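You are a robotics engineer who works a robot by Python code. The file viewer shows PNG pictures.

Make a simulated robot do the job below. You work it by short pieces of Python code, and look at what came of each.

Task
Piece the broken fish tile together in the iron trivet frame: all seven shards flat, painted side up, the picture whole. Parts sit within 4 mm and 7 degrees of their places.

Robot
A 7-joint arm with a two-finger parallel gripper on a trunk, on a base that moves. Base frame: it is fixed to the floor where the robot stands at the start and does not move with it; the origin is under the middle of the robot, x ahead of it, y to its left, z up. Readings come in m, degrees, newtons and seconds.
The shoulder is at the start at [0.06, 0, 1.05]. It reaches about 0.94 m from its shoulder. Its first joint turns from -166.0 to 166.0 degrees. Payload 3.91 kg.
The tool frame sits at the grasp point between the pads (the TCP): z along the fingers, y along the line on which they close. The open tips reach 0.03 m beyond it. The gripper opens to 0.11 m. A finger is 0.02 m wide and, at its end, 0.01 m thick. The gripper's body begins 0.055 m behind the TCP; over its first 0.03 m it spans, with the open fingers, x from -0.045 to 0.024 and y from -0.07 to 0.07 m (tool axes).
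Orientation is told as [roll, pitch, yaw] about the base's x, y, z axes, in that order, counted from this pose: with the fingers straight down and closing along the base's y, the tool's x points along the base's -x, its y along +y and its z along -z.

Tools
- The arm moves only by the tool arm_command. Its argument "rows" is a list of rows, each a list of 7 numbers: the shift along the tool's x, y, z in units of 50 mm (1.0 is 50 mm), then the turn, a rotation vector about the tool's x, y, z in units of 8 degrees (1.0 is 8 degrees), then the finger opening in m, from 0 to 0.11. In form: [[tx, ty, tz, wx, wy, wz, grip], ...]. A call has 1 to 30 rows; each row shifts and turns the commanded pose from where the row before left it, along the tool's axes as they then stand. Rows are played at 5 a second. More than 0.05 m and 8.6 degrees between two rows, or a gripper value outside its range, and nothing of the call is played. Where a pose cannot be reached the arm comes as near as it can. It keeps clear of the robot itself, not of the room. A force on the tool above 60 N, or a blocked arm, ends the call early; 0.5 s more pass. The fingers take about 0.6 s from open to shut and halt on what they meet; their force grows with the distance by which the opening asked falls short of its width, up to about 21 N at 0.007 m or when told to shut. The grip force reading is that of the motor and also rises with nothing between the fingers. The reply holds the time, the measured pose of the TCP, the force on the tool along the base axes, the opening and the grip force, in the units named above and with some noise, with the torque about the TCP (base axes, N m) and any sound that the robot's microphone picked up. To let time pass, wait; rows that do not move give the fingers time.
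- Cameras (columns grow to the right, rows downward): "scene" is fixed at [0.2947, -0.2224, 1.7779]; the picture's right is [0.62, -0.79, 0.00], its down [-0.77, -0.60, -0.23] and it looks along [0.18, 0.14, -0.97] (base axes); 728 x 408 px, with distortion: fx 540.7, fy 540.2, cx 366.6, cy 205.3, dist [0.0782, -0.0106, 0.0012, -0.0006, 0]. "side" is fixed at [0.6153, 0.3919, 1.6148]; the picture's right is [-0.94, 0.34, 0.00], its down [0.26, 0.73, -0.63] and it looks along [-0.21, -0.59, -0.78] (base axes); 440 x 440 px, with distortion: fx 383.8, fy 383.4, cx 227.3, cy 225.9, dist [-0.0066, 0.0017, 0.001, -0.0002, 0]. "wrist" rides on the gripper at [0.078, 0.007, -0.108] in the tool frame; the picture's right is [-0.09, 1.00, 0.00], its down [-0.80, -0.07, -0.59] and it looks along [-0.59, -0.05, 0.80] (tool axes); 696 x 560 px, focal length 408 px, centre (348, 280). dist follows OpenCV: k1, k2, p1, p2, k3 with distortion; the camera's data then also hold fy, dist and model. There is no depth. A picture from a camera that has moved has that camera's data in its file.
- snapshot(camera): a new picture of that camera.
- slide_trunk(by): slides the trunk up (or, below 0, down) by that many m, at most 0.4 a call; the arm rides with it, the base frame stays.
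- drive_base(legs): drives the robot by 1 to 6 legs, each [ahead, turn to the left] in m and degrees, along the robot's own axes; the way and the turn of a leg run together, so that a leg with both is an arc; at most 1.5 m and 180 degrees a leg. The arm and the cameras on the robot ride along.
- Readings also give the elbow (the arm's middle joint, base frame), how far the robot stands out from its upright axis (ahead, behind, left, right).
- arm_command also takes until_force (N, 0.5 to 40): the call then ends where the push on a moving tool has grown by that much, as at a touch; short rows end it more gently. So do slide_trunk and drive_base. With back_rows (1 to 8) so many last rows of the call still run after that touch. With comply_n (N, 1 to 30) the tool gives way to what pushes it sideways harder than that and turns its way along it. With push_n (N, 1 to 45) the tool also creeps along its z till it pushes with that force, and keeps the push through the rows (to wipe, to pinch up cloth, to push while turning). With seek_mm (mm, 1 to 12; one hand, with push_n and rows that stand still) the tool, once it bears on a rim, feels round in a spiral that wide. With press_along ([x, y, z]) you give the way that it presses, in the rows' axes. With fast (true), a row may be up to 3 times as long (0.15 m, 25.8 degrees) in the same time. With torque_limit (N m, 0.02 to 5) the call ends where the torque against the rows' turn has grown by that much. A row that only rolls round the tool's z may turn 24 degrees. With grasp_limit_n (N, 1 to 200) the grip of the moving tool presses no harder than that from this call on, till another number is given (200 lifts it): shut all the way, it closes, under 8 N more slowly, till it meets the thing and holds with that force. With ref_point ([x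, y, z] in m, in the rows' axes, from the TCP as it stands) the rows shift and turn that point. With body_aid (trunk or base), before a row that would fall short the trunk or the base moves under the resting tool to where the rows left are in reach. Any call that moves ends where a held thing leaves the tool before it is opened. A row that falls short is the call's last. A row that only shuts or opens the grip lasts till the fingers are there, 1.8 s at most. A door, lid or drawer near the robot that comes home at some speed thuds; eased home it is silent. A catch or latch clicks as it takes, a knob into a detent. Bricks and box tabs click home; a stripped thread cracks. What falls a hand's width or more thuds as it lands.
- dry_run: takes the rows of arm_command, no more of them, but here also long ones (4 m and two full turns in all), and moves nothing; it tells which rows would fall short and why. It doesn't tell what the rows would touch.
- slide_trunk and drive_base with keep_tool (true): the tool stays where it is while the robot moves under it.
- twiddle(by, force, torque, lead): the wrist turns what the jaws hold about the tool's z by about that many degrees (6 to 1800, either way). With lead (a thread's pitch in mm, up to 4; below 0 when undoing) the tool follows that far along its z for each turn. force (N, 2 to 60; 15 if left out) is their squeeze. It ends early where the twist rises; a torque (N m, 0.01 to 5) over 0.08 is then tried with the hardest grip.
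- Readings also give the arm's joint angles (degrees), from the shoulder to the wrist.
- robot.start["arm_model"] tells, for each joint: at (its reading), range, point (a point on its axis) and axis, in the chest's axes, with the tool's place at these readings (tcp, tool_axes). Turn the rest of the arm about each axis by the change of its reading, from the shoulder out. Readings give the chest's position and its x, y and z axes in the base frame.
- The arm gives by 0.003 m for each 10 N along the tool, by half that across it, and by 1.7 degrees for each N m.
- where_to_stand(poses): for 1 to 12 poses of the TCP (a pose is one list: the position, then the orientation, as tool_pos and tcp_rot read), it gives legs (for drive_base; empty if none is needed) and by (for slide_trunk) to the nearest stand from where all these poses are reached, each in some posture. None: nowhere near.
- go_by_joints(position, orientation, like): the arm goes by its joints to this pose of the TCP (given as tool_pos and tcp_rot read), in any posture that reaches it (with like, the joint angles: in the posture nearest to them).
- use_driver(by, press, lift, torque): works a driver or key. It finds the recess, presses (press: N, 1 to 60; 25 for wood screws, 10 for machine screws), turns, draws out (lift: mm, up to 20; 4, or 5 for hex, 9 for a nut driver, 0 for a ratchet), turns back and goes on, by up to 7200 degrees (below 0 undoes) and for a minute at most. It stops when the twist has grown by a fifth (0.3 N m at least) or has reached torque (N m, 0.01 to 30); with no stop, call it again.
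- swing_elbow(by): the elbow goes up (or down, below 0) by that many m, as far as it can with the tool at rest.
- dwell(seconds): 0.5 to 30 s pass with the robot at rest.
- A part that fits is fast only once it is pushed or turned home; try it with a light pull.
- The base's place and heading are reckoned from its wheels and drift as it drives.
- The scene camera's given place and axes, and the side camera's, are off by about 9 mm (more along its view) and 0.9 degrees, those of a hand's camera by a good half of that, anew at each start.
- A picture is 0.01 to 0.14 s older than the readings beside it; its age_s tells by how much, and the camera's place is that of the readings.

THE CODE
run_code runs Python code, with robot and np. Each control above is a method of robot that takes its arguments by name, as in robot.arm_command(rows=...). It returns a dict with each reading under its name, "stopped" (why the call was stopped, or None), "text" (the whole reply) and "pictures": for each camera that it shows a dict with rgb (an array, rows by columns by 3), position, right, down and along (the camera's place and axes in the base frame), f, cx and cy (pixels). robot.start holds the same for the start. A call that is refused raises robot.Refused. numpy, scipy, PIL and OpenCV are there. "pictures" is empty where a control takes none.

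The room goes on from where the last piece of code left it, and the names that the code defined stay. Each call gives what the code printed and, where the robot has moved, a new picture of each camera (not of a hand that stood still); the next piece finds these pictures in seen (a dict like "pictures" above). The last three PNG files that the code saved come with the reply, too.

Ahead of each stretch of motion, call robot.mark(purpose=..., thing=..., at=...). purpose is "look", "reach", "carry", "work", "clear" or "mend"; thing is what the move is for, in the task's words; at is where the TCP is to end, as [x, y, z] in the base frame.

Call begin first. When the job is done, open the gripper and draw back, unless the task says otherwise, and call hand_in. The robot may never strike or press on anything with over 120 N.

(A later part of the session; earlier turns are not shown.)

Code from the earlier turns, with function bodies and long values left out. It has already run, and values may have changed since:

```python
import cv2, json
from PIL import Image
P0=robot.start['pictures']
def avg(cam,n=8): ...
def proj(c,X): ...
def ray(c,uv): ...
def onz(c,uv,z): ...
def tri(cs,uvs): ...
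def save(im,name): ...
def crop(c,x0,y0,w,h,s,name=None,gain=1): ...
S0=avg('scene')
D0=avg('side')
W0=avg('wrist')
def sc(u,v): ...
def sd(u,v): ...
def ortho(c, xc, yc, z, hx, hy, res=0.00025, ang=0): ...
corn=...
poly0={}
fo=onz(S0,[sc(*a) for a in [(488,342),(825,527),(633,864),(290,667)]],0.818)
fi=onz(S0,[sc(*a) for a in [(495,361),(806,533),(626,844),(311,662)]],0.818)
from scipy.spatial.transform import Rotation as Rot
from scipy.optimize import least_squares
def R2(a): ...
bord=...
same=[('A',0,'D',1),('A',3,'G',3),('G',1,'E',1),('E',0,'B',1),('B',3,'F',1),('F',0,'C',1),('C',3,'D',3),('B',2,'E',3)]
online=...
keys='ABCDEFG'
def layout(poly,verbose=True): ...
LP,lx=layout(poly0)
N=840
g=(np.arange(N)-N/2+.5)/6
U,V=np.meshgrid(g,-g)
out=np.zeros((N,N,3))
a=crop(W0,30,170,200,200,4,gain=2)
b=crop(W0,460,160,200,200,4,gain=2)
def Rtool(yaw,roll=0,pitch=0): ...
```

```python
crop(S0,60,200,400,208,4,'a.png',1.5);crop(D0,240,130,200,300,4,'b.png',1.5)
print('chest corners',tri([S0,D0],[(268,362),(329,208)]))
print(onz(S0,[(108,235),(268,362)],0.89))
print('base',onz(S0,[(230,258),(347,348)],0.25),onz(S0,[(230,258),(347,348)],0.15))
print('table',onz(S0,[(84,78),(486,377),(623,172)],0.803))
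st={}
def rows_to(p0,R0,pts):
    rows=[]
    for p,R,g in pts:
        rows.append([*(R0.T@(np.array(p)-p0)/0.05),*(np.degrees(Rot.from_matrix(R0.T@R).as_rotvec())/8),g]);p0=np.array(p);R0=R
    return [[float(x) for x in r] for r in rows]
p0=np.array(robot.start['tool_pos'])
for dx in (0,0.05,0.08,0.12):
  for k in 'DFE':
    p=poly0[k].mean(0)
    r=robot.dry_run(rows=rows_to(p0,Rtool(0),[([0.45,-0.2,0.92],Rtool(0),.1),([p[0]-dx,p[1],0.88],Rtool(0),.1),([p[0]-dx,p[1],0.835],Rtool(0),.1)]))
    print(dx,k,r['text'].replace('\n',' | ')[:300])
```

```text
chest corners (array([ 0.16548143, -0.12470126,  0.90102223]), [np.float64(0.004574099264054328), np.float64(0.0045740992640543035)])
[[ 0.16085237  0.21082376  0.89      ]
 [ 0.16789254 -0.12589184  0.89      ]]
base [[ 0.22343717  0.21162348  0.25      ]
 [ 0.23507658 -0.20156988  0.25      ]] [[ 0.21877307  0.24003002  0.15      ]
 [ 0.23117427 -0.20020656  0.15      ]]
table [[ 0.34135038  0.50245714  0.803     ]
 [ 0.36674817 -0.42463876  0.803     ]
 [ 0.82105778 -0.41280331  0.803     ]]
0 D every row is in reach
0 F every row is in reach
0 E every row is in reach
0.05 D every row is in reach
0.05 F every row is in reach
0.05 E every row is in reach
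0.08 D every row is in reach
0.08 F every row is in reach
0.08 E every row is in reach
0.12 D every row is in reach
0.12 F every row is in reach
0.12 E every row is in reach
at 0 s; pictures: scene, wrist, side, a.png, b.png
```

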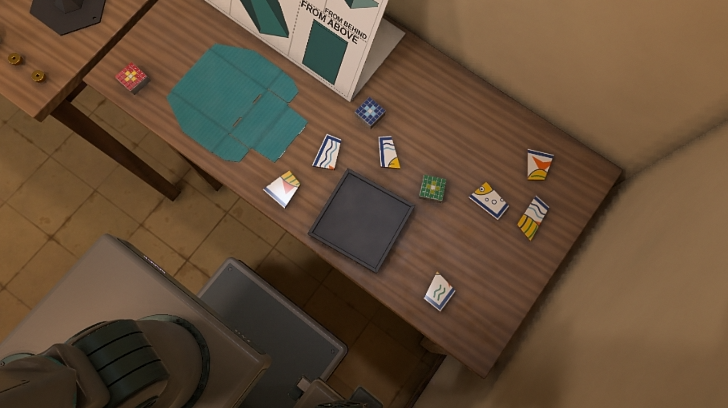

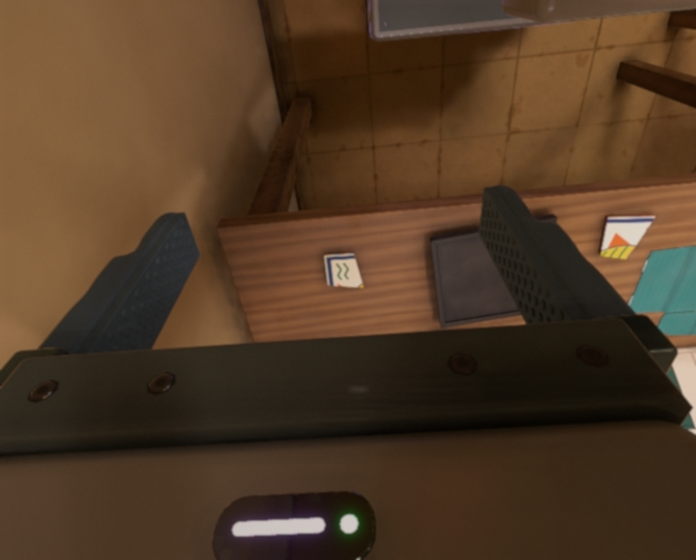

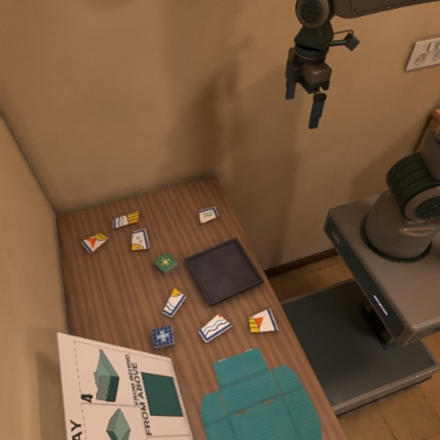

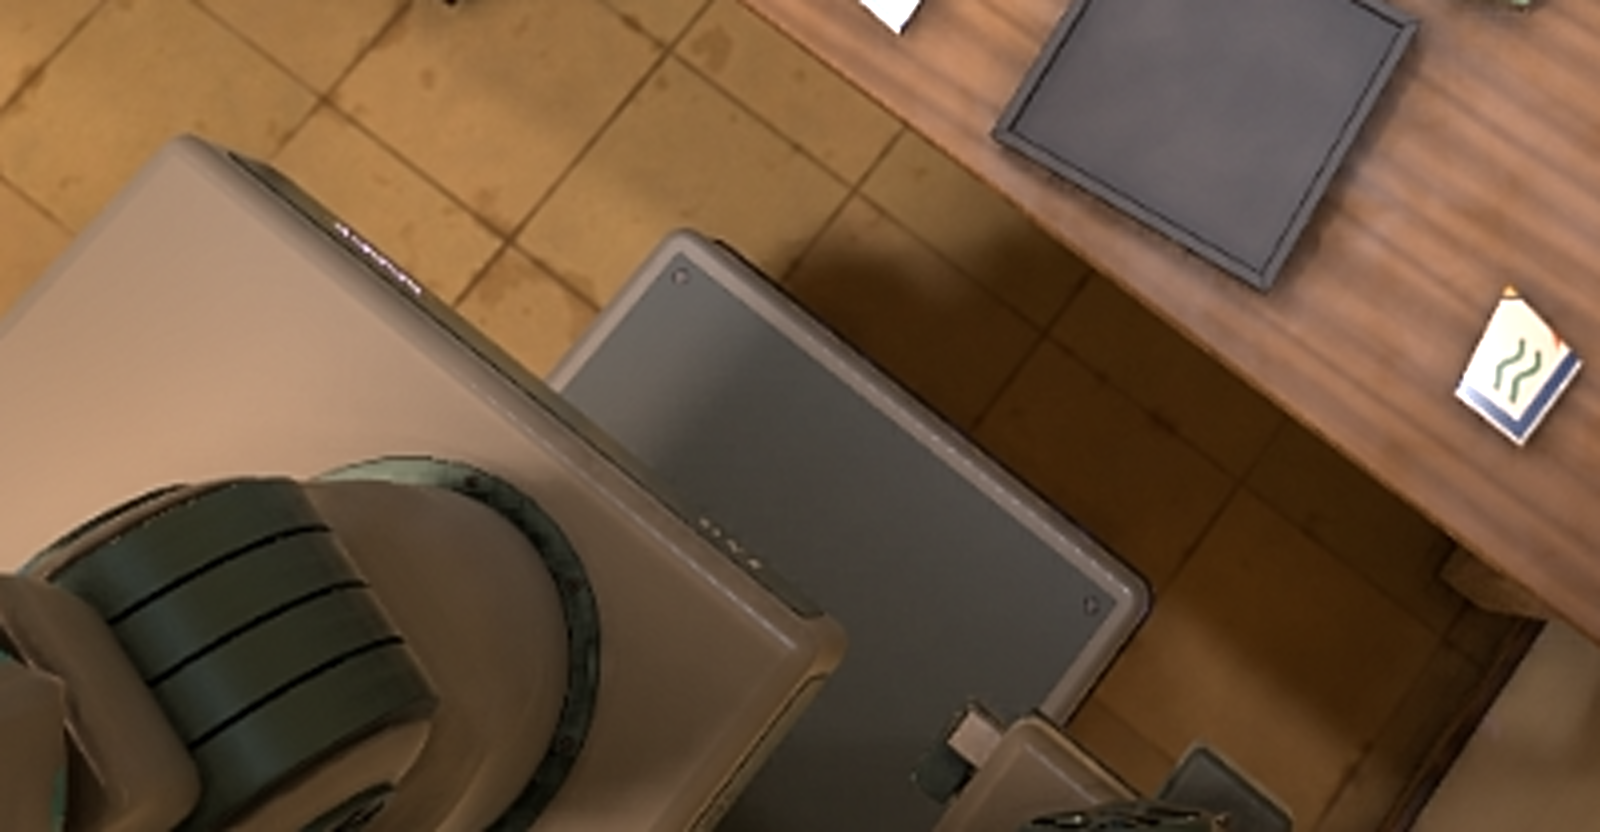

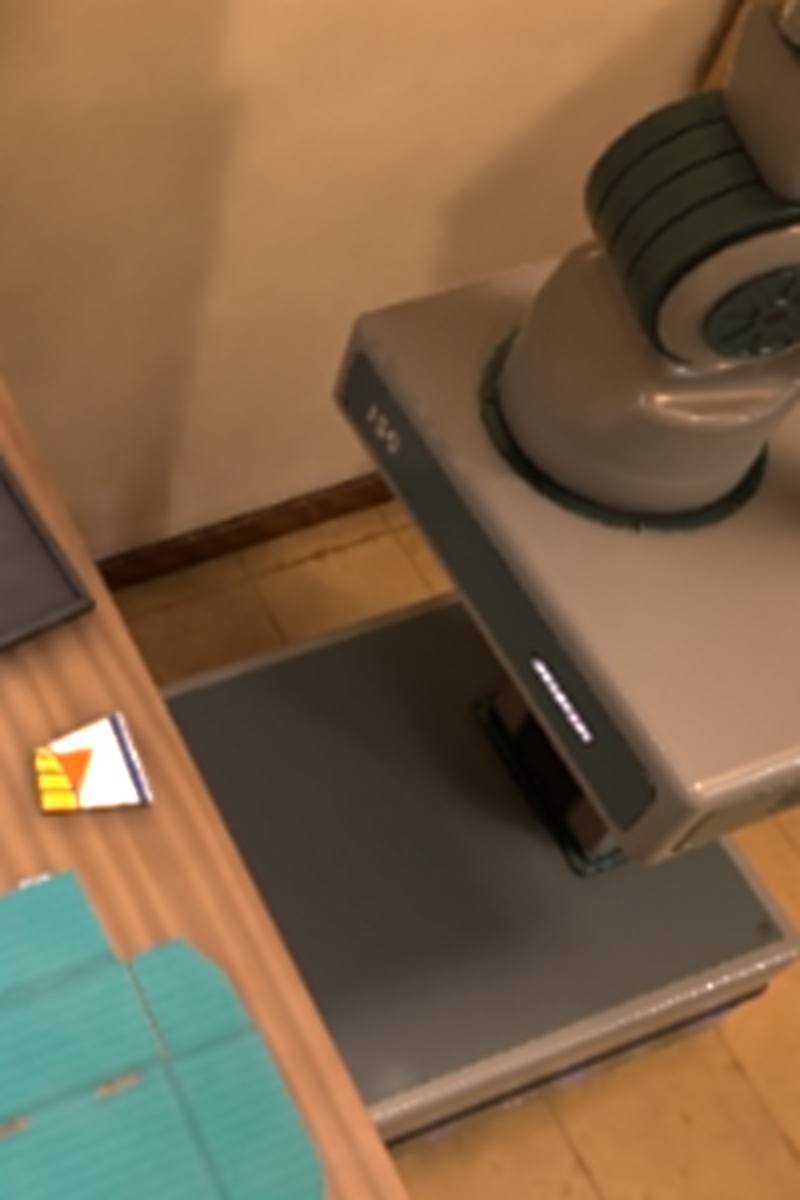

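```python
print('wall foot',onz(S0,[(60+1545/4,200+625/4),(60+1400/4,200+830/4)],0.0))
for dx in (0.07,):
  for nm,p,yaws in [('Bplace',(0.40,-0.065),(8,98,-82)),('Cplace',(0.425,-0.14),(8,98,-82)),('Fplace',(0.42,-0.11),(-161,19,98,-82)),('A',(0.409,0.06),(87,-93)),('E',(0.74,-0.29),(-65,25)),('F',(0.646,-0.33),(4,83,-97))]:
    for yaw in yaws:
      r=robot.dry_run(rows=rows_to(p0,Rtool(0),[([0.40,-0.2,0.95],Rtool(yaw/2),.1),([p[0]-dx,p[1],0.90],Rtool(yaw),.1),([p[0]-dx,p[1],0.835],Rtool(yaw),.1)]))
      print(dx,nm,yaw,r['text'].replace('\n',' | ')[:300])
```

```text
wall foot [[ 0.3992105  -0.45894698  0.        ]
 [ 0.20872789 -0.45941851  0.        ]]
0.07 Bplace 8 would fall short: row 3 (row 3: joint 4 at its end (1 is at the shoulder); short by 0.054 m and 0.0 degrees; the last pose is in reach with the trunk moved by 0.05 m; with body_aid the robot looks for a place from which the rows are in reach)
0.07 Bplace 98 would fall short: row 3 (row 3: joint 4 at its end (1 is at the shoulder); short by 0.054 m and 0.0 degrees; the last pose is in reach with the trunk moved by 0.05 m; with body_aid the robot looks for a place from which the rows are in reach)
0.07 Bplace -82 would fall short: row 3 (row 3: joint 4 at its end (1 is at the shoulder); short by 0.054 m and 0.0 degrees; the last pose is in reach with the trunk moved by 0.05 m; with body_aid the robot looks for a place from which the rows are in reach)
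0.07 Cplace 8 every row is in reach
0.07 Cplace 98 every row is in reach
0.07 Cplace -82 every row is in reach
0.07 Fplace -161 every row is in reach
0.07 Fplace 19 every row is in reach
0.07 Fplace 98 every row is in reach
0.07 Fplace -82 every row is in reach
0.07 A 87 every row is in reach
0.07 A -93 every row is in reach
0.07 E -65 every row is in reach
0.07 E 25 every row is in reach
0.07 F 4 every row is in reach
0.07 F 83 every row is in reach
0.07 F -97 every row is in reach
at 0 s; pictures: scene, wrist, side
```

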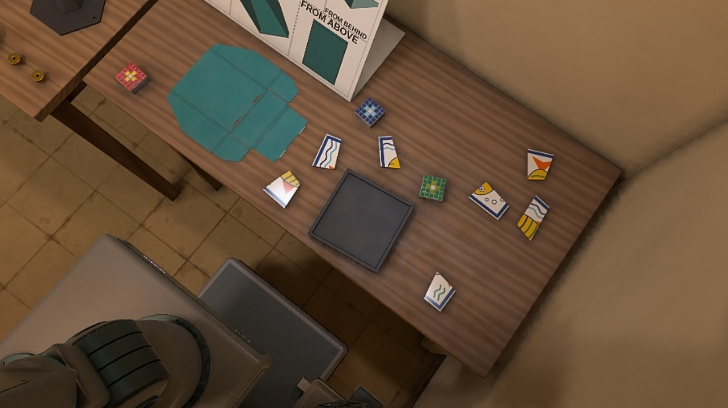

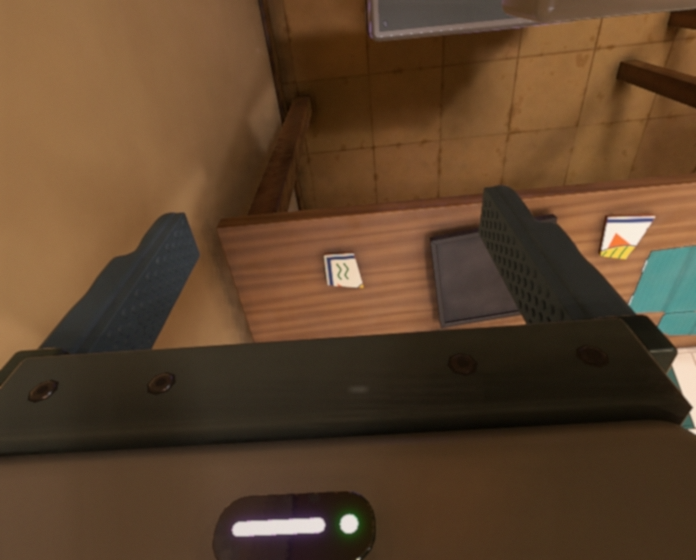

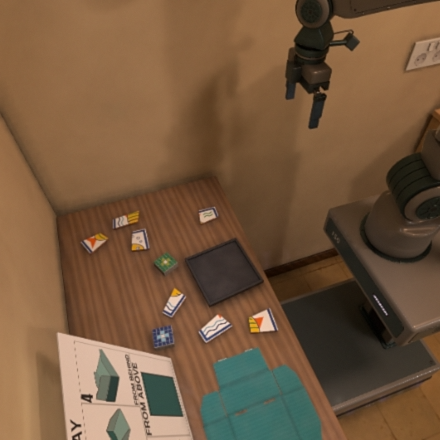

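```python
robot.mark(purpose='reach',thing='shards of the fish tile',at=[0.247,-0.272,1.116])
last=robot.drive_base(legs=[[0.04,0]])
print(last['text'])
```

```text
time_s: 1.1
tool_pos: [0.2463, -0.2723, 1.1151]
tcp_rot: [0.0, 0.0, 0.0]
wrist_force: [-0.1, 0.2, -0.5]
torque: [0.03, 0.02, 0.0]
gripper_width: 0.1099
finger_force: 0.1
joint angles: [14.8, -13.0, -40.3, 124.0, -9.2, 66.2, -50.6]
elbow: [0.0372, -0.0093, 1.4268]
trunk travel left (down, up): [-0.495, 0.115]
robot x, y, heading: [0.042, -0.001, 0.2]
stands out: [0.262, 0.25, 0.258, 0.342]
chest position: [0.0411, 0.0004, 1.0502]
chest axes: [[1.0, 0.0006, -0.0004], [-0.0006, 1.0, 0.0], [0.0004, 0.0, 1.0]]
at 1 s; pictures: scene, wrist, side
```

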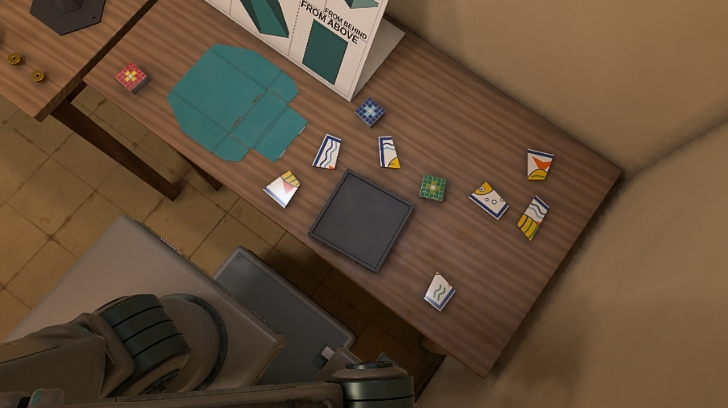

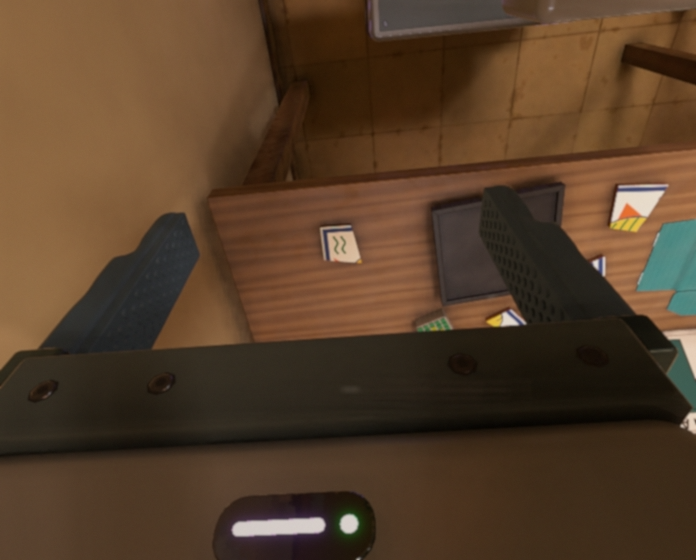

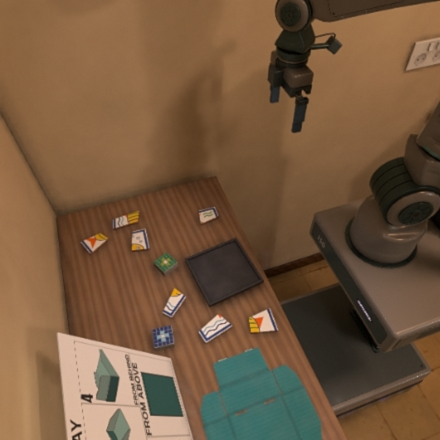

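```python
from scipy.spatial.transform import Slerp
views=[]
def look(n=8,tag=''):
    ims=[];ps=[];rs=[];cp=[];ax=[];w=[]
    for i in range(n):
        r=robot.snapshot(camera='wrist');p=r['pictures']['wrist']
        ims.append(p['rgb'].astype(np.float32));cp.append(p['position']);ax.append(np.c_[p['right'],p['down'],p['along']])
        if 'tool_pos' in r: ps.append(r['tool_pos']);rs.append(r['tcp_rot']);w.append(r['gripper_width'])
    q=dict(p);q['rgb']=np.mean(ims,0);q['position']=np.mean(cp,0);M=Rot.from_matrix(ax).mean().as_matrix()
    q['right'],q['down'],q['along']=M.T;q['M']=M;q['tag']=tag;q['sd']=np.std(cp,0)
    if ps:
        q['tp']=np.mean(ps,0);q['tR']=Rot.from_euler('xyz',rs,degrees=True).mean().as_matrix()@np.diag([-1.,1,-1]);q['w']=np.mean(w);q['sdp']=np.std(ps,0)
    return q
r=robot.snapshot(camera='wrist');print(r.keys(),r['text'])
V=look(8,'start');views.append(V);print({k:v for k,v in V.items() if k!='rgb'})
```

```text
dict_keys(['stopped', 'text', 'taken', 'pictures']) taken
{'position': array([ 0.1693, -0.2644,  1.2234]), 'right': array([0.08681351, 0.99622391, 0.00115757]), 'down': array([ 0.80122208, -0.07051098,  0.5941981 ]), 'along': array([ 0.59203597, -0.05065696, -0.8043179 ]), 'f': 407.8, 'cx': 348.0, 'cy': 280.0, 'age_s': 0.019, 'M': array([[ 0.08681351,  0.80122208,  0.59203597],
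       [ 0.99622391, -0.07051098, -0.05065696],
       [ 0.00115757,  0.5941981 , -0.8043179 ]]), 'tag': 'start', 'sd': array([0., 0., 0.])}
at 1 s; pictures: none, as the robot has not moved
```

```python
for nm,p in [('start',P0['wrist']),('W0',W0),('last',last['pictures'].get('wrist')),('seen',seen['wrist']),('V',V)]:
    if p is not None: print(nm,p['position'],p['right'],p['down'],p['along'],p['age_s'])
import time
for i in range(3):
    time.sleep(0.3);p=robot.snapshot(camera='wrist')['pictures']['wrist'];print(p['position'],p['right'],p['age_s'],p['rgb'].mean())
print(last['tool_pos'],last['tcp_rot'])
```

```text
start [ 0.1282 -0.2659  1.2231] [8.790e-02 9.961e-01 6.000e-04] [ 0.8011 -0.071   0.5943] [ 0.592  -0.0518 -0.8043] 0.021
W0 [ 0.1282 -0.2659  1.2231] [8.790e-02 9.961e-01 6.000e-04] [ 0.8011 -0.071   0.5943] [ 0.592  -0.0518 -0.8043] 0.021
seen [ 0.1693 -0.2644  1.2234] [0.0868 0.9963 0.0012] [ 0.8012 -0.0705  0.5942] [ 0.592  -0.0507 -0.8043] 0.019
V [ 0.1693 -0.2644  1.2234] [0.08681351 0.99622391 0.00115757] [ 0.80122208 -0.07051098  0.5941981 ] [ 0.59203597 -0.05065696 -0.8043179 ] 0.019
[ 0.1693 -0.2644  1.2234] [0.0868 0.9963 0.0012] 0.019 64.3153171182266
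[ 0.1693 -0.2644  1.2234] [0.0868 0.9963 0.0012] 0.019 65.68859982211275
[ 0.1693 -0.2644  1.2234] [0.0868 0.9963 0.0012] 0.019 65.50155394772851
[0.2463, -0.2723, 1.1151] [0.0, 0.0, 0.0]
at 1 s; pictures: none, as the robot has not moved
```

```python
from scipy.interpolate import PchipInterpolator
cmd=np.array([0.2474,-0.2722,1.1154,0.0]);grip=0.11
log=[]
def plan(wps,g=None,vmax=0.04,wmax=8.4,ease=True,gfrac=(0,1)):
    W=np.vstack([cmd]+[np.array(w,float) for w in wps])
    cost=lambda D:np.maximum(np.linalg.norm(D[:,:3],axis=1)/vmax,np.abs(D[:,3])/wmax)
    s=np.r_[0,np.cumsum(np.maximum(cost(np.diff(W,axis=0)),1e-3))]
    Q=PchipInterpolator(s,W)(np.linspace(0,s[-1],600))
    t=np.r_[0,np.cumsum(cost(np.diff(Q,axis=0)))];T=t[-1]
    if T<1e-6: t=np.linspace(0,1e-6,600);T=1e-6
    if ease and T>1.5:
        n=int(np.ceil(T+1.2));w=np.ones(n);w[0]=.55;w[-1]=.35
        if n>3:w[-2]=.8
        while T*w.max()/w.sum()>1: w=np.insert(w,1,1.)
    else: w=np.ones(max(1,int(np.ceil(T))))
    tt=np.cumsum(w)/w.sum()*T
    pts=np.c_[[np.interp(tt,t,Q[:,i]) for i in range(4)]].T
    g=grip if g is None else g
    fr=np.clip(((np.arange(len(pts))+1)/len(pts)-gfrac[0])/(gfrac[1]-gfrac[0]),0,1)
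    gs=np.where(fr>0,g,grip)
    return pts,gs
def mkrows(pts,gs): return rows_to(cmd[:3],Rtool(cmd[3]),[(p[:3],Rtool(p[3]),float(g)) for p,g in zip(pts,gs)])
def show(r):
    print('t',r['time_s'],'pos',r['tool_pos'],'rot',r['tcp_rot'],'cmd',np.round(cmd,4),'F',r['wrist_force'],'w',r['gripper_width'],r['finger_force'],'stop',r['stopped'],'j',r['joint angles'])
    known=('time_s','tool_pos','tcp_rot','wrist_force','torque','gripper_width','finger_force','joint angles','elbow','trunk travel','robot x','stands out','chest')
    for l in r['text'].split('\n'):
        if not l.startswith(known):print('  >',l)
def play(pts,gs,**kw):
    global cmd,grip,last
    rows=mkrows(pts,gs)
    last=robot.arm_command(rows=rows,**kw)
    cmd=np.array(pts[-1],float);grip=float(gs[-1])
    if last['stopped']: cmd[:3]=last['tool_pos']
    log.append((cmd.copy(),{k:v for k,v in last.items() if k!='pictures'}));show(last);return last
def go(wps,g=None,check=True,kw={},**k):
    pts,gs=plan(wps,g,**k)
    if check:
        t=robot.dry_run(rows=mkrows(pts,gs))['text']
        if 'every row' not in t: raise RuntimeError(t)
    return play(pts,gs,**kw)
def view(tag,n=6):
    V=look(n,tag);V['cmd']=cmd.copy();V['tp']=np.array(last['tool_pos']);V['rot']=np.array(last['tcp_rot']);V['w']=last['gripper_width'];views.append(V);return V
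views[0].update(cmd=cmd.copy(),tp=np.array(last['tool_pos']),rot=np.array(last['tcp_rot']),w=0.1099)
robot.mark(purpose='reach',thing='tail shard of the fish tile',at=[0.73,-0.285,0.84])
go([[0.47,-0.235,0.99,-12]])
V=view('way1');save(cv2.resize(V['rgb'][:360],None,fx=2.2,fy=2.2,interpolation=cv2.INTER_CUBIC),'a.png')
```

```text
t 3.2 pos [0.4683, -0.2339, 0.9913] rot [0.1, 0.1, -12.1] cmd [  0.47   -0.235   0.99  -12.   ] F [0.2, -0.2, 0.1] w 0.1099 0.1 stop None j [7.4, 19.8, -29.8, 114.3, 13.0, 49.2, -32.2]
  > joints allow a turn about the tool's z of: [250.0, -160.0]
at 3 s; pictures: scene, wrist, side, a.png
```

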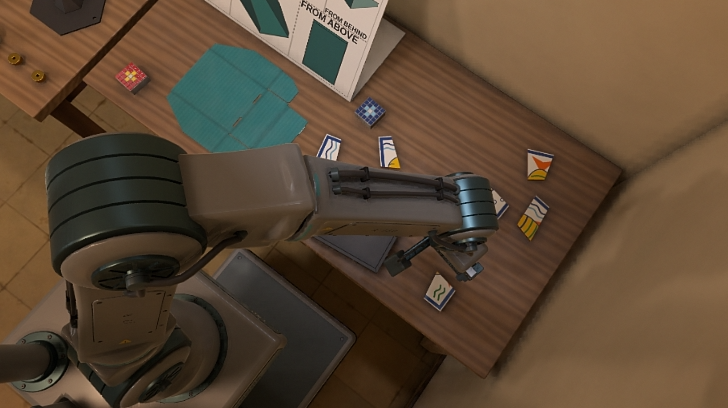

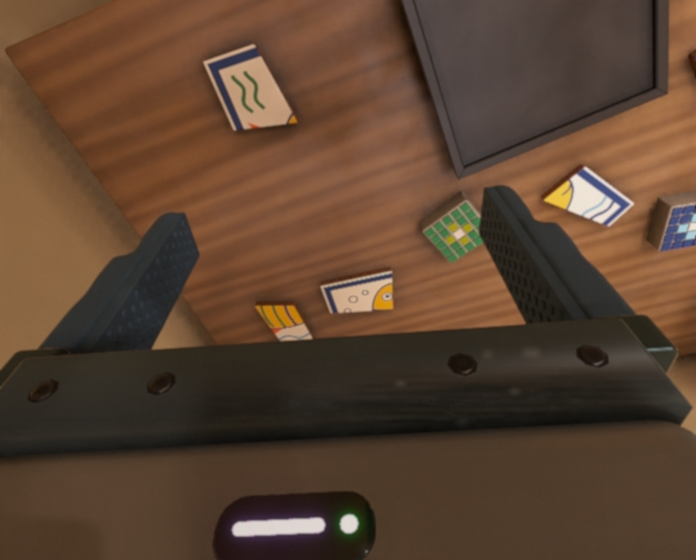

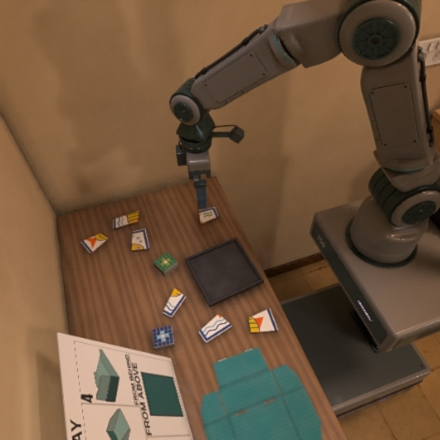

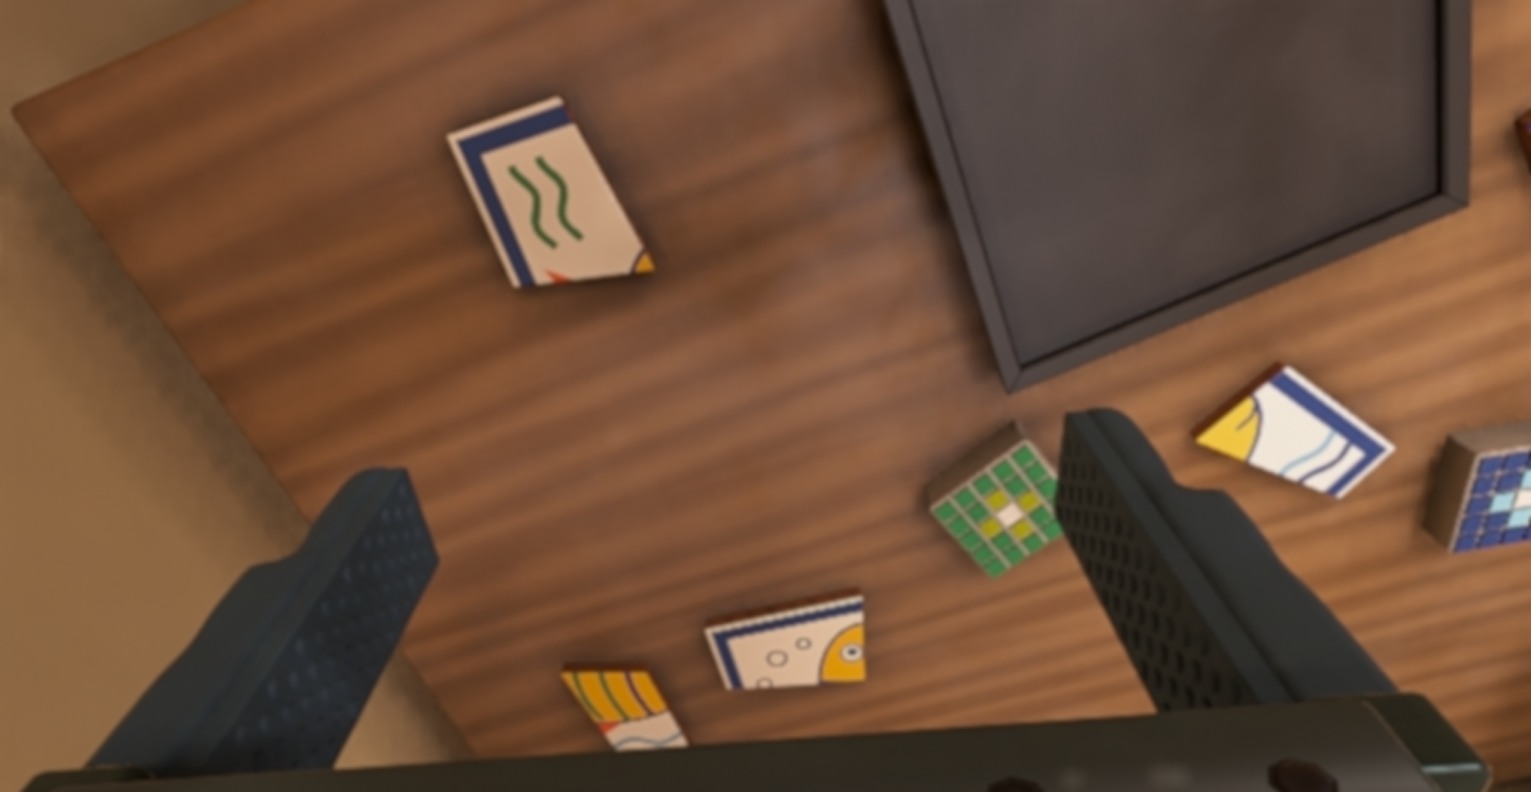

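```python
Rc0=Rtool(0).T@views[0]['M'];print(Rc0)
def tcp_from_cam(V):
    R=V['M']@Rc0.T;return V['position']-R@np.array([0.078,0.007,-0.108]),Rot.from_matrix(R@np.diag([-1.,1,-1])).as_euler('xyz',degrees=True)
for v in views:print(tcp_from_cam(v),v['tp'],v['cmd'])
a=crop(V,530,40,166,200,7,'a.png',1.6);b=crop(V,310,130,180,190,7,'b.png',1.5)
```

```text
[[-0.08681351 -0.80122208 -0.59203597]
 [ 0.99622391 -0.07051098 -0.05065696]
 [-0.00115757 -0.5941981   0.8043179 ]]
(array([ 0.2473, -0.2714,  1.1154]), array([0., 0., 0.])) [ 0.2463 -0.2723  1.1151] [ 0.2474 -0.2722  1.1154  0.    ]
(array([ 0.46830389, -0.23311454,  0.99118567]), array([ 2.74520912e-02,  8.07284272e-03, -1.20797744e+01])) [ 0.4683 -0.2339  0.9913] [  0.47   -0.235   0.99  -12.   ]
at 3 s; pictures: a.png, b.png
```

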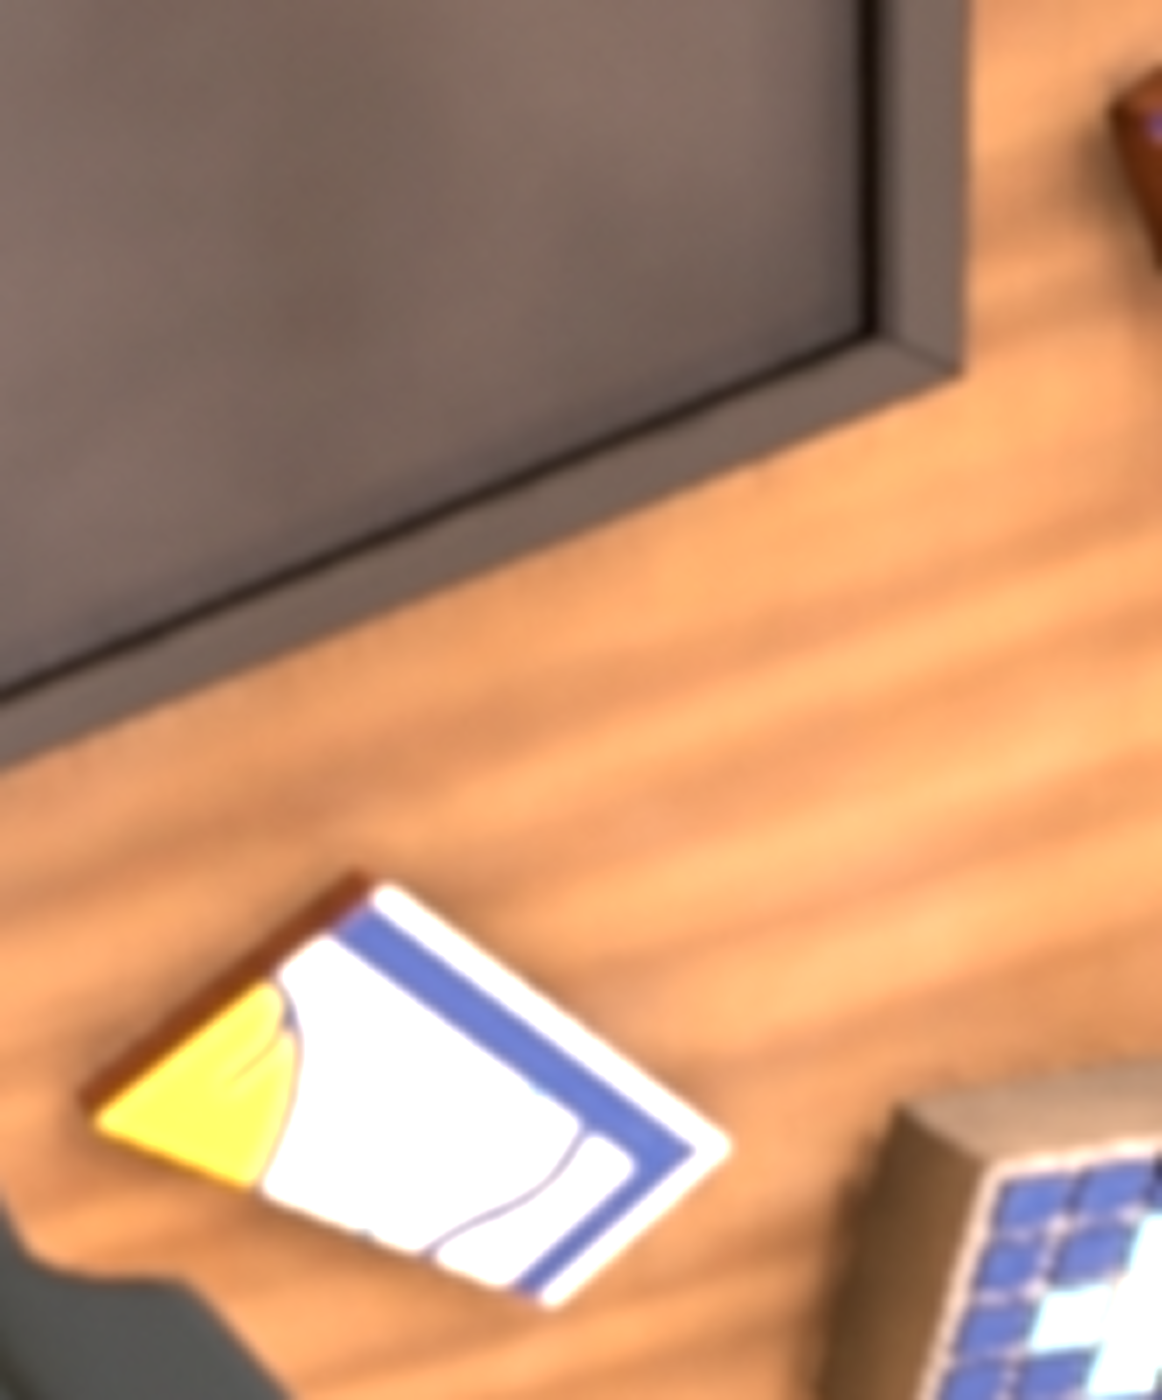

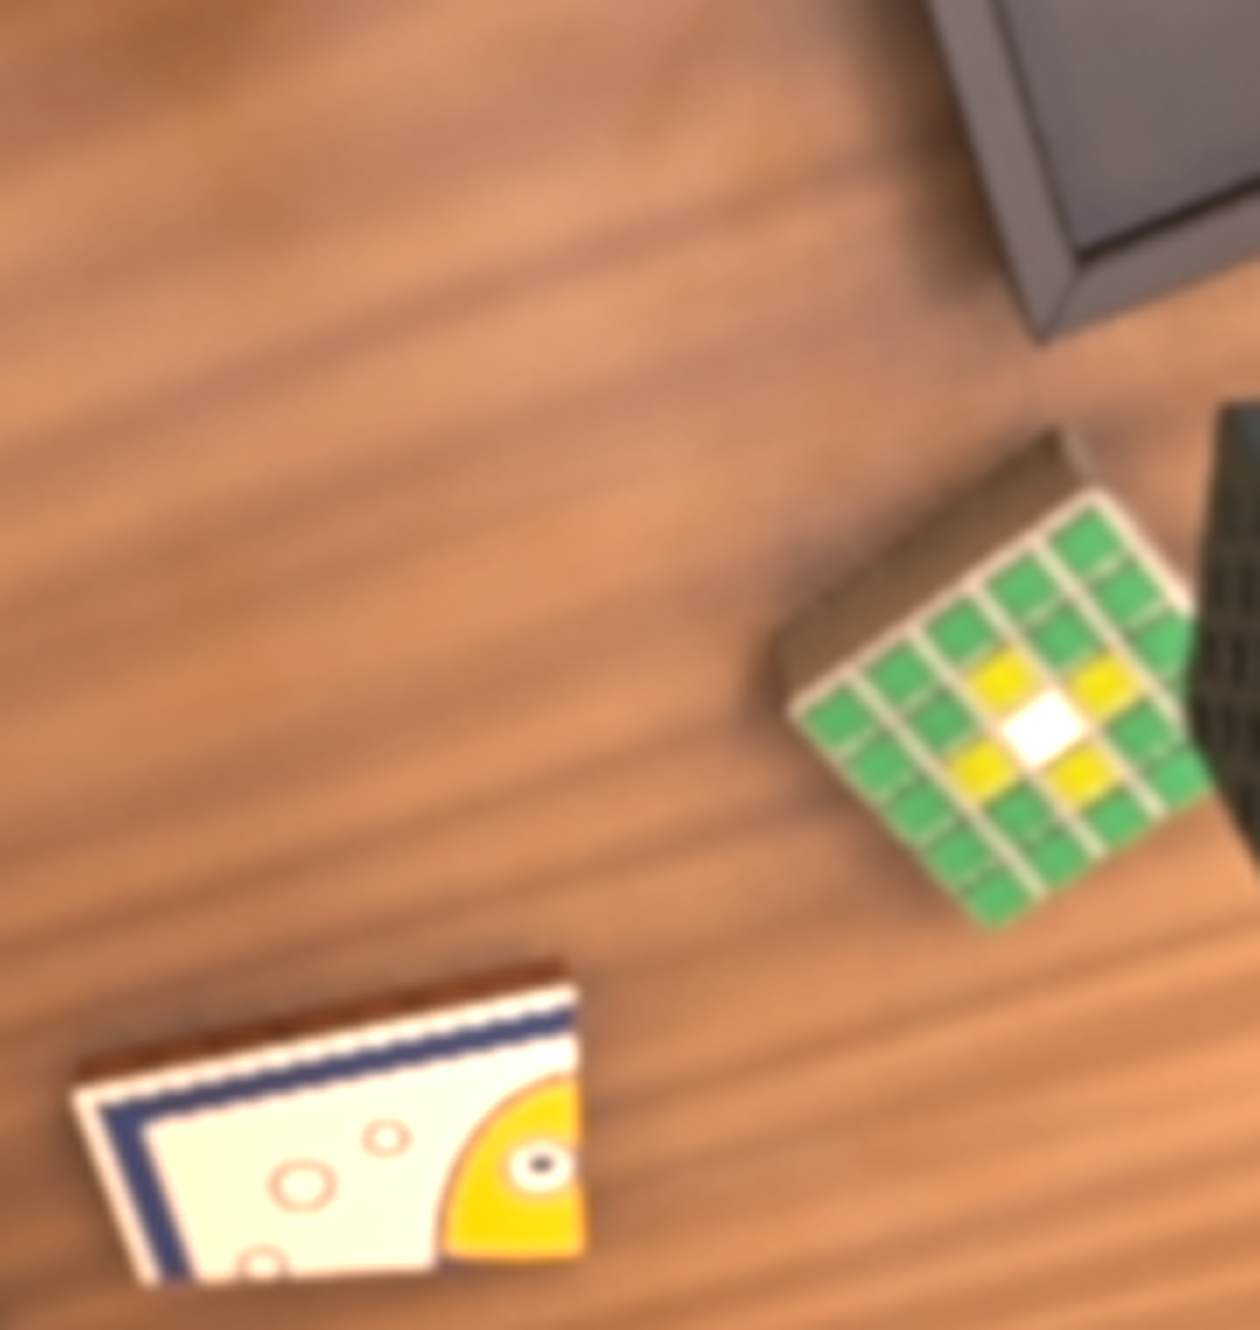

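```python
from scipy.ndimage import map_coordinates, gaussian_filter1d
def hgt(c,top,bot,z):
    X=onz(c,[top],z)[0]
    hs=np.linspace(0,0.03,301);uv=proj(c,X-np.outer(hs,[0,0,1]));return hs[np.argmin(np.linalg.norm(uv-bot,axis=1))]
A_=lambda u,v:np.array([530+(u+.5)/7-.5,40+(v+.5)/7-.5]);B_=lambda u,v:np.array([310+(u+.5)/7-.5,130+(v+.5)/7-.5])
print('shard',hgt(V,A_(385,885),A_(360,872),.812),hgt(V,A_(97,1121),A_(80,1098),.812),hgt(V,B_(577,984),B_(565,958),.812),hgt(V,B_(72,1094),B_(76,1064),.812))
print('rim',hgt(V,A_(880,337),A_(857,325),.816),hgt(V,B_(1083,266),B_(1074,248),.816))
print('mosaic',hgt(V,B_(1098,484),B_(1060,428),.82))
w=lambda u,v:[(u+.5)/2.2-.5,(v+.5)/2.2-.5]
for nm,p,q,s in [('G2',w(446,135),(320,227),sc(951,1058)),('G0',w(655,270),(361,263),sc(937,857)),('fo',w(1010,393),(443,306),sc(825,527))]:
    print(nm,tri([V,views[0]],[p,q]),tri([V,S0],[p,s]))
# finger tips
ft=np.array([[30+(617+.5)/4-.5,170+(172+.5)/4-.5],[30+(679+.5)/4-.5,170+(337+.5)/4-.5],[460+(899-800+.5)/4-.5,160+(111+.5)/4-.5],[460+(877-800+.5)/4-.5,160+(288+.5)/4-.5]])
ct=dict(position=np.array([0.078,0.007,-0.108]),right=Rc0[:,0],down=Rc0[:,1],along=Rc0[:,2],f=407.8,cx=348.,cy=280.)
print(ft,proj(ct,[[.01,-.055,.03],[-.01,-.055,.03],[.01,.055,.03],[-.01,.055,.03]]))
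print(onz(ct,ft,0.03))
```

```text
shard 0.0049 0.005399999999999999 0.0059 0.0063999999999999994
rim 0.0036999999999999997 0.0048
mosaic 0.015099999999999999
G2 (array([ 0.40791303, -0.31834234,  0.78629863]), [np.float64(0.0005974063198321877), np.float64(0.0005974063198322812)]) (array([ 0.40302418, -0.2956808 ,  0.8487918 ]), [np.float64(0.0018865856616415999), np.float64(0.001886585661641673)])
G0 (array([ 0.46524909, -0.2717783 ,  0.78546484]), [np.float64(0.001160059317160641), np.float64(0.0011600593171606534)]) (array([ 0.44492767, -0.25137336,  0.88193616]), [np.float64(0.0021403857109972505), np.float64(0.0021403857109971963)])
fo (array([ 0.53887962, -0.16469829,  0.79634569]), [np.float64(0.0010940620730893363), np.float64(0.001094062073089327)]) (array([ 0.53863059, -0.15510282,  0.79115009]), [np.float64(0.00813082626847323), np.float64(0.008130826268473194)])
[[183.875 212.625]
 [199.375 253.875]
 [484.375 187.375]
 [478.875 231.625]] [[200.02959894 218.86883022]
 [214.82862235 262.53334629]
 [494.76996835 195.32659699]
 [488.36022982 242.24055825]]
[[ 0.01308905 -0.06023858  0.03      ]
 [-0.00535405 -0.06000503  0.03      ]
 [ 0.0134628   0.05087578  0.03      ]
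 [-0.00483044  0.05078225  0.03      ]]
at 3 s; pictures: none, as the robot has not moved
```

```python
tc0=np.array([0.078,0.007,-0.108])
# nominal mount from several readings
def toolpose(v):
    R=v['M']@Rc0.T; p=0.5*(v['position']-R@tc0)+0.5*v['tp']; return p,R
def camd(base,pos,M):
    c={k:base[k] for k in('f','cx','cy','fy','dist','rgb') if k in base};c.update(position=pos,right=M[:,0],down=M[:,1],along=M[:,2]);return c
rv=lambda v:Rot.from_rotvec(v).as_matrix()
ST=dict(wc=np.zeros(6),sc=np.zeros(6),sd=np.zeros(6),zs=np.array([0.80]),zf=np.array([0.806]),fr=np.array([0.449,-0.089,np.radians(8.2),0.0655,0.071]),fg=np.array([0.0092,0.03]),bias=np.zeros(3))
for k in keys: ST['p'+k]=poly0[k].ravel().copy()
def cam_tool(S): return camd(views[0],tc0+S['wc'][:3],rv(S['wc'][3:])@Rc0)
def vpose(S,i):
    p,R=views[i]['pose'];d=S['v%d'%i];return p+d[:3],rv(d[3:])@R
def getcam(S,i):
    if i in('sc','sd'):
        b=S0 if i=='sc' else D0;return camd(b,b['position']+S[i][:3],rv(S[i][3:])@np.c_[b['right'],b['down'],b['along']])
    p,R=vpose(S,i);return camd(views[i],p+R@(tc0+S['wc'][:3]),R@rv(S['wc'][3:])@Rc0)
def shape(S,nm):
    if nm in('fi','fo'):
        f=S['fr'];h=f[3] if nm=='fi' else f[4]
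        q=np.array([[h,h],[h,-h],[-h,-h],[-h,h]])@R2(np.degrees(f[2])).T+f[:2];return np.c_[q,np.full(4,S['zf'][0])]
    return np.c_[S['p'+nm].reshape(4,2),np.full(4,S['zs'][0])]
def reg():
    for i,v in enumerate(views):
        if 'pose' not in v: v['pose']=toolpose(v)
        ST.setdefault('v%d'%i,np.zeros(6))
reg()
PT=[]  # (cam, shape, vertex, uv)
for k,v in corn.items():
    for j,a in enumerate(v):PT.append(('sc',k,j,sc(*a)))
for j,a in enumerate([(488,342),(825,527),(633,864),(290,667)]):PT.append(('sc','fo',j,sc(*a)))
for j,a in enumerate([(495,361),(806,533),(626,844),(311,662)]):PT.append(('sc','fi',j,sc(*a)))
for nm,j,a in [('fo',1,(752,473)),('fo',2,(1054,347)),('fo',3,(1221,603)),('F',2,(474,185)),('E',1,(125,375)),('A',0,(1304,902)),('G',2,(930,160)),('C',2,(689,648)),('B',0,(878,975)),('B',3,(1033,872))]:PT.append(('sd',nm,j,sd(*a)))
for nm,j,a in [('G',2,w(446,135)),('G',0,w(655,270)),('G',1,w(515,288)),('G',3,w(561,97)),('fo',1,B_(1042,345)),('fo',0,A_(963,375)),('fi',1,B_(1083,266)),('fi',0,A_(880,337)),('C',3,A_(385,885)),('C',2,A_(97,1121)),('C',0,A_(731,1146)),('C',1,A_(549,1306)),('D',3,B_(577,984)),('D',2,B_(72,1094)),('D',1,B_(146,1286)),('D',0,B_(584,1256))]:PT.append((1,nm,j,a))
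for nm,j,a in [('G',2,(320,227)),('G',0,(361,263)),('fo',1,(443,306)),('A',0,(668,184.5)),('A',3,(616.5,185.5))]:PT.append((0,nm,j,a))
ED=[] # (cam, shape, edge, uv array, sigma)
EXTRA=[]
def solve(free=None,usept=True,verbose=True):
    names=[n for n in ST if free is None or n in free];sz=[len(ST[n]) for n in names];off=np.r_[0,np.cumsum(sz)]
    def un(x):
        S=dict(ST)
        for n,a,b in zip(names,off,off[1:]):S[n]=x[a:b]
        return S
    def f(x,det=False):
        S=un(x);r=[];C={};SH={};PR={}
        def pr(i,nm):
            if (i,nm) not in PR:
                if i not in C:C[i]=getcam(S,i)
                if nm not in SH:SH[nm]=shape(S,nm)
                PR[i,nm]=proj(C[i],SH[nm])
            return PR[i,nm]
        for i,nm,j,uv in PT: r.append((pr(i,nm)[j]-uv)/(0.7 if usept else 3))
        dd=[]
        for i,nm,j,uv,sg in ED:
            q=pr(i,nm);a=q[j];e=q[(j+1)%4]-a;e=e/np.hypot(*e);d=(uv-a)@np.array([e[1],-e[0]])
            if nm[0]!='f': d=d-S['bias'][{'sc':0,'sd':1}.get(i,2)]
            r.append(d/sg);dd.append(d)
        if det:return dd
        r.append(S['wc']/([.004]*3+[.007]*3));r.append(S['bias']/0.3)
        for n in('sc','sd'):r.append(S[n]/([.009]*3+[.012]*3))
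        for i in range(len(views)):r.append(S['v%d'%i]/([.0005]*3+[.001]*3))
        a,z=S['fg'];r.append((proj(cam_tool(S),[[a,-.055,z],[-a,-.055,z],[a,.055,z],[-a,.055,z]])-ft).ravel()/0.4);r.append([(z-.03)/.002])
        for g in EXTRA:r.append(g(S))
        return np.concatenate(r)
    x0=np.concatenate([ST[n] for n in names])
    s=least_squares(f,x0,loss='soft_l1',f_scale=2,x_scale='jac',max_nfev=30)
    ST.update(un(s.x));cov=np.linalg.pinv(s.jac.T@s.jac,rcond=1e-14);sdv=np.sqrt(np.diag(cov))
    if verbose:
        print('cost',s.cost,len(s.fun))
        for n,a,b in zip(names,off,off[1:]):
            if n[0]!='p':print(n,np.round(ST[n]*1000,2),'+-',np.round(sdv[a:b]*1000,2))
    return f(s.x,True)
np.set_printoptions(suppress=True,linewidth=200)
solve()
```

```text
cost 10.201206303652894 176
wc [-4.1   3.6   1.49 -6.23 -4.35  0.53] +- [0.55 0.59 1.78 3.11 3.83 1.85]
sc [ -2.07  -4.99   9.07  -5.58  -7.98 -12.02] +- [6.29 6.56 4.42 6.45 6.39 2.71]
sd [ 3.38  0.49  1.53  7.65 -6.79  7.28] +- [6.25 5.59 6.04 6.24 6.51 4.03]
zs [786.33] +- [2.86]
zf [797.97] +- [2.94]
fr [461.41 -97.64 133.36  66.88  73.44] +- [1.05 1.28 3.42 0.51 0.52]
fg [ 9.15 30.11] +- [0.09 1.77]
bias [ 0.  0. -0.] +- [300. 300. 300.]
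v0 [ 0.15  0.05  0.11  0.2  -0.24 -0.16] +- [0.49 0.47 0.49 0.97 0.98 0.95]
v1 [-0.16 -0.03 -0.14 -0.11  0.25  0.22] +- [0.49 0.47 0.49 0.97 0.99 0.98]
at 3 s; pictures: none, as the robot has not moved
```

```python
def centroid(p):
    m=cv2.moments((np.asarray(p)[:,:2]*1000).astype(np.float32));return np.array([m['m10'],m['m01']])/m['m00']/1000
def wrap(a): return (a+180)%360-180
def grasp(p,e1,e2,yaw0,off=0.006):
    p=p[:,:2];c=centroid(p)
    def nrm(j):
        e=p[(j+1)%4]-p[j];e=e/np.hypot(*e);n=np.array([-e[1],e[0]]);return n if n@(p[j]-c)>0 else -n
    n1,n2=nrm(e1),nrm(e2);d=n1-n2;d/=np.hypot(*d);s=n1+n2;wedge=np.degrees(2*np.arcsin(np.hypot(*s)/2));s/=np.hypot(*s) # s points to the narrow end
    t1=n1@(p[e1]-c)/(n1@d);t2=n2@(p[e2]-c)/(n2@d)
    tcp=c+d*(t1+t2)/2+s*off
    yaw=np.degrees(np.arctan2(d[1],d[0]))-90;yaw=yaw0+(yaw-yaw0+90)%180-90
    ext=[sorted(np.round(1000*(p[[j,(j+1)%4]]-tcp)@s,1)) for j in(e1,e2)]
    return tcp,yaw,t1-t2,wedge,ext
for k,e1,e2,y in [('E',0,2,-58),('B',0,2,-69),('F',0,2,78),('C',0,2,-51),('G',1,3,5),('D',0,2,-95),('A',1,3,82)]:
    print(k,grasp(shape(ST,k),e1,e2,y))
t,yaw,wd,_,_=grasp(shape(ST,'E'),0,2,-58)
robot.mark(purpose='reach',thing='tail shard of the fish tile',at=[t[0],t[1],0.82])
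go([[t[0]-0.008,t[1],0.858,yaw]],g=0.078)
V=view('overE');reg()
def overlay(i,names=list(keys)+['fi','fo'],s=2.2,box=(0,0,696,360),name='a.png',gain=1.1):
    c=getcam(ST,i);x0,y0,w_,h_=box;im=np.clip(crop(c,x0,y0,w_,h_,s,gain=gain),0,255).astype(np.uint8).copy()
    for nm in names:
        X=shape(ST,nm)
        if ((X-c['position'])@c['along']).min()<0.02:continue
        q=(proj(c,X)-[x0,y0]+.5)*s-.5;cv2.polylines(im,[np.int32(q*16)],True,(0,255,0),1,cv2.LINE_AA,4)
    save(im,name)
overlay(2)
```

```text
E (array([ 0.75854669, -0.30671325]), np.float64(-59.06436233653734), np.float64(0.05892306830497394), np.float64(14.583850389815188), [[np.float64(-27.8), np.float64(23.0)], [np.float64(-24.8), np.float64(6.9)]])
B (array([0.5326375 , 0.03148677]), np.float64(-68.48677128727653), np.float64(0.06724560583138237), np.float64(10.969992657273162), [[np.float64(-20.1), np.float64(10.8)], [np.float64(-28.4), np.float64(15.2)]])
F (array([ 0.6663982 , -0.34464862]), np.float64(78.36950618244015), np.float64(0.07031222546231869), np.float64(7.9015682567412675), [[np.float64(-12.1), np.float64(20.9)], [np.float64(-34.7), np.float64(3.3)]])
C (array([ 0.5982987 , -0.04936798]), np.float64(-53.103512771856344), np.float64(0.06432044184077666), np.float64(8.104200311369556), [[np.float64(-12.9), np.float64(12.8)], [np.float64(-29.9), np.float64(8.0)]])
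G (array([ 0.43533959, -0.29286646]), np.float64(3.9669524046313995), np.float64(0.04235918530056502), np.float64(9.570682612495991), [[np.float64(-25.1), np.float64(22.9)], [np.float64(-37.0), np.float64(19.1)]])
D (array([ 0.6405158 , -0.27330191]), np.float64(-97.2355942739254), np.float64(0.0419692588767984), np.float64(10.064627464370597), [[np.float64(-35.7), np.float64(27.3)], [np.float64(-39.8), np.float64(30.4)]])
A (array([0.42131575, 0.05270848]), np.float64(82.07964896677967), np.float64(0.05763649437993648), np.float64(7.7977419235717536), [[np.float64(-25.6), np.float64(10.2)], [np.float64(-32.9), np.float64(25.3)]])
t 5.8 pos [0.7502, -0.3061, 0.8575] rot [-0.4, -0.1, -58.9] cmd [  0.7505  -0.3067   0.858  -59.0644] F [0.4, -0.1, -1.0] w 0.0778 0.1 stop None j [16.5, 74.3, -31.0, 35.4, 30.6, 75.0, 24.6]
  > joints allow a turn about the tool's z of: [150.0, -210.0]
at 6 s; pictures: scene, wrist, side, a.png
```

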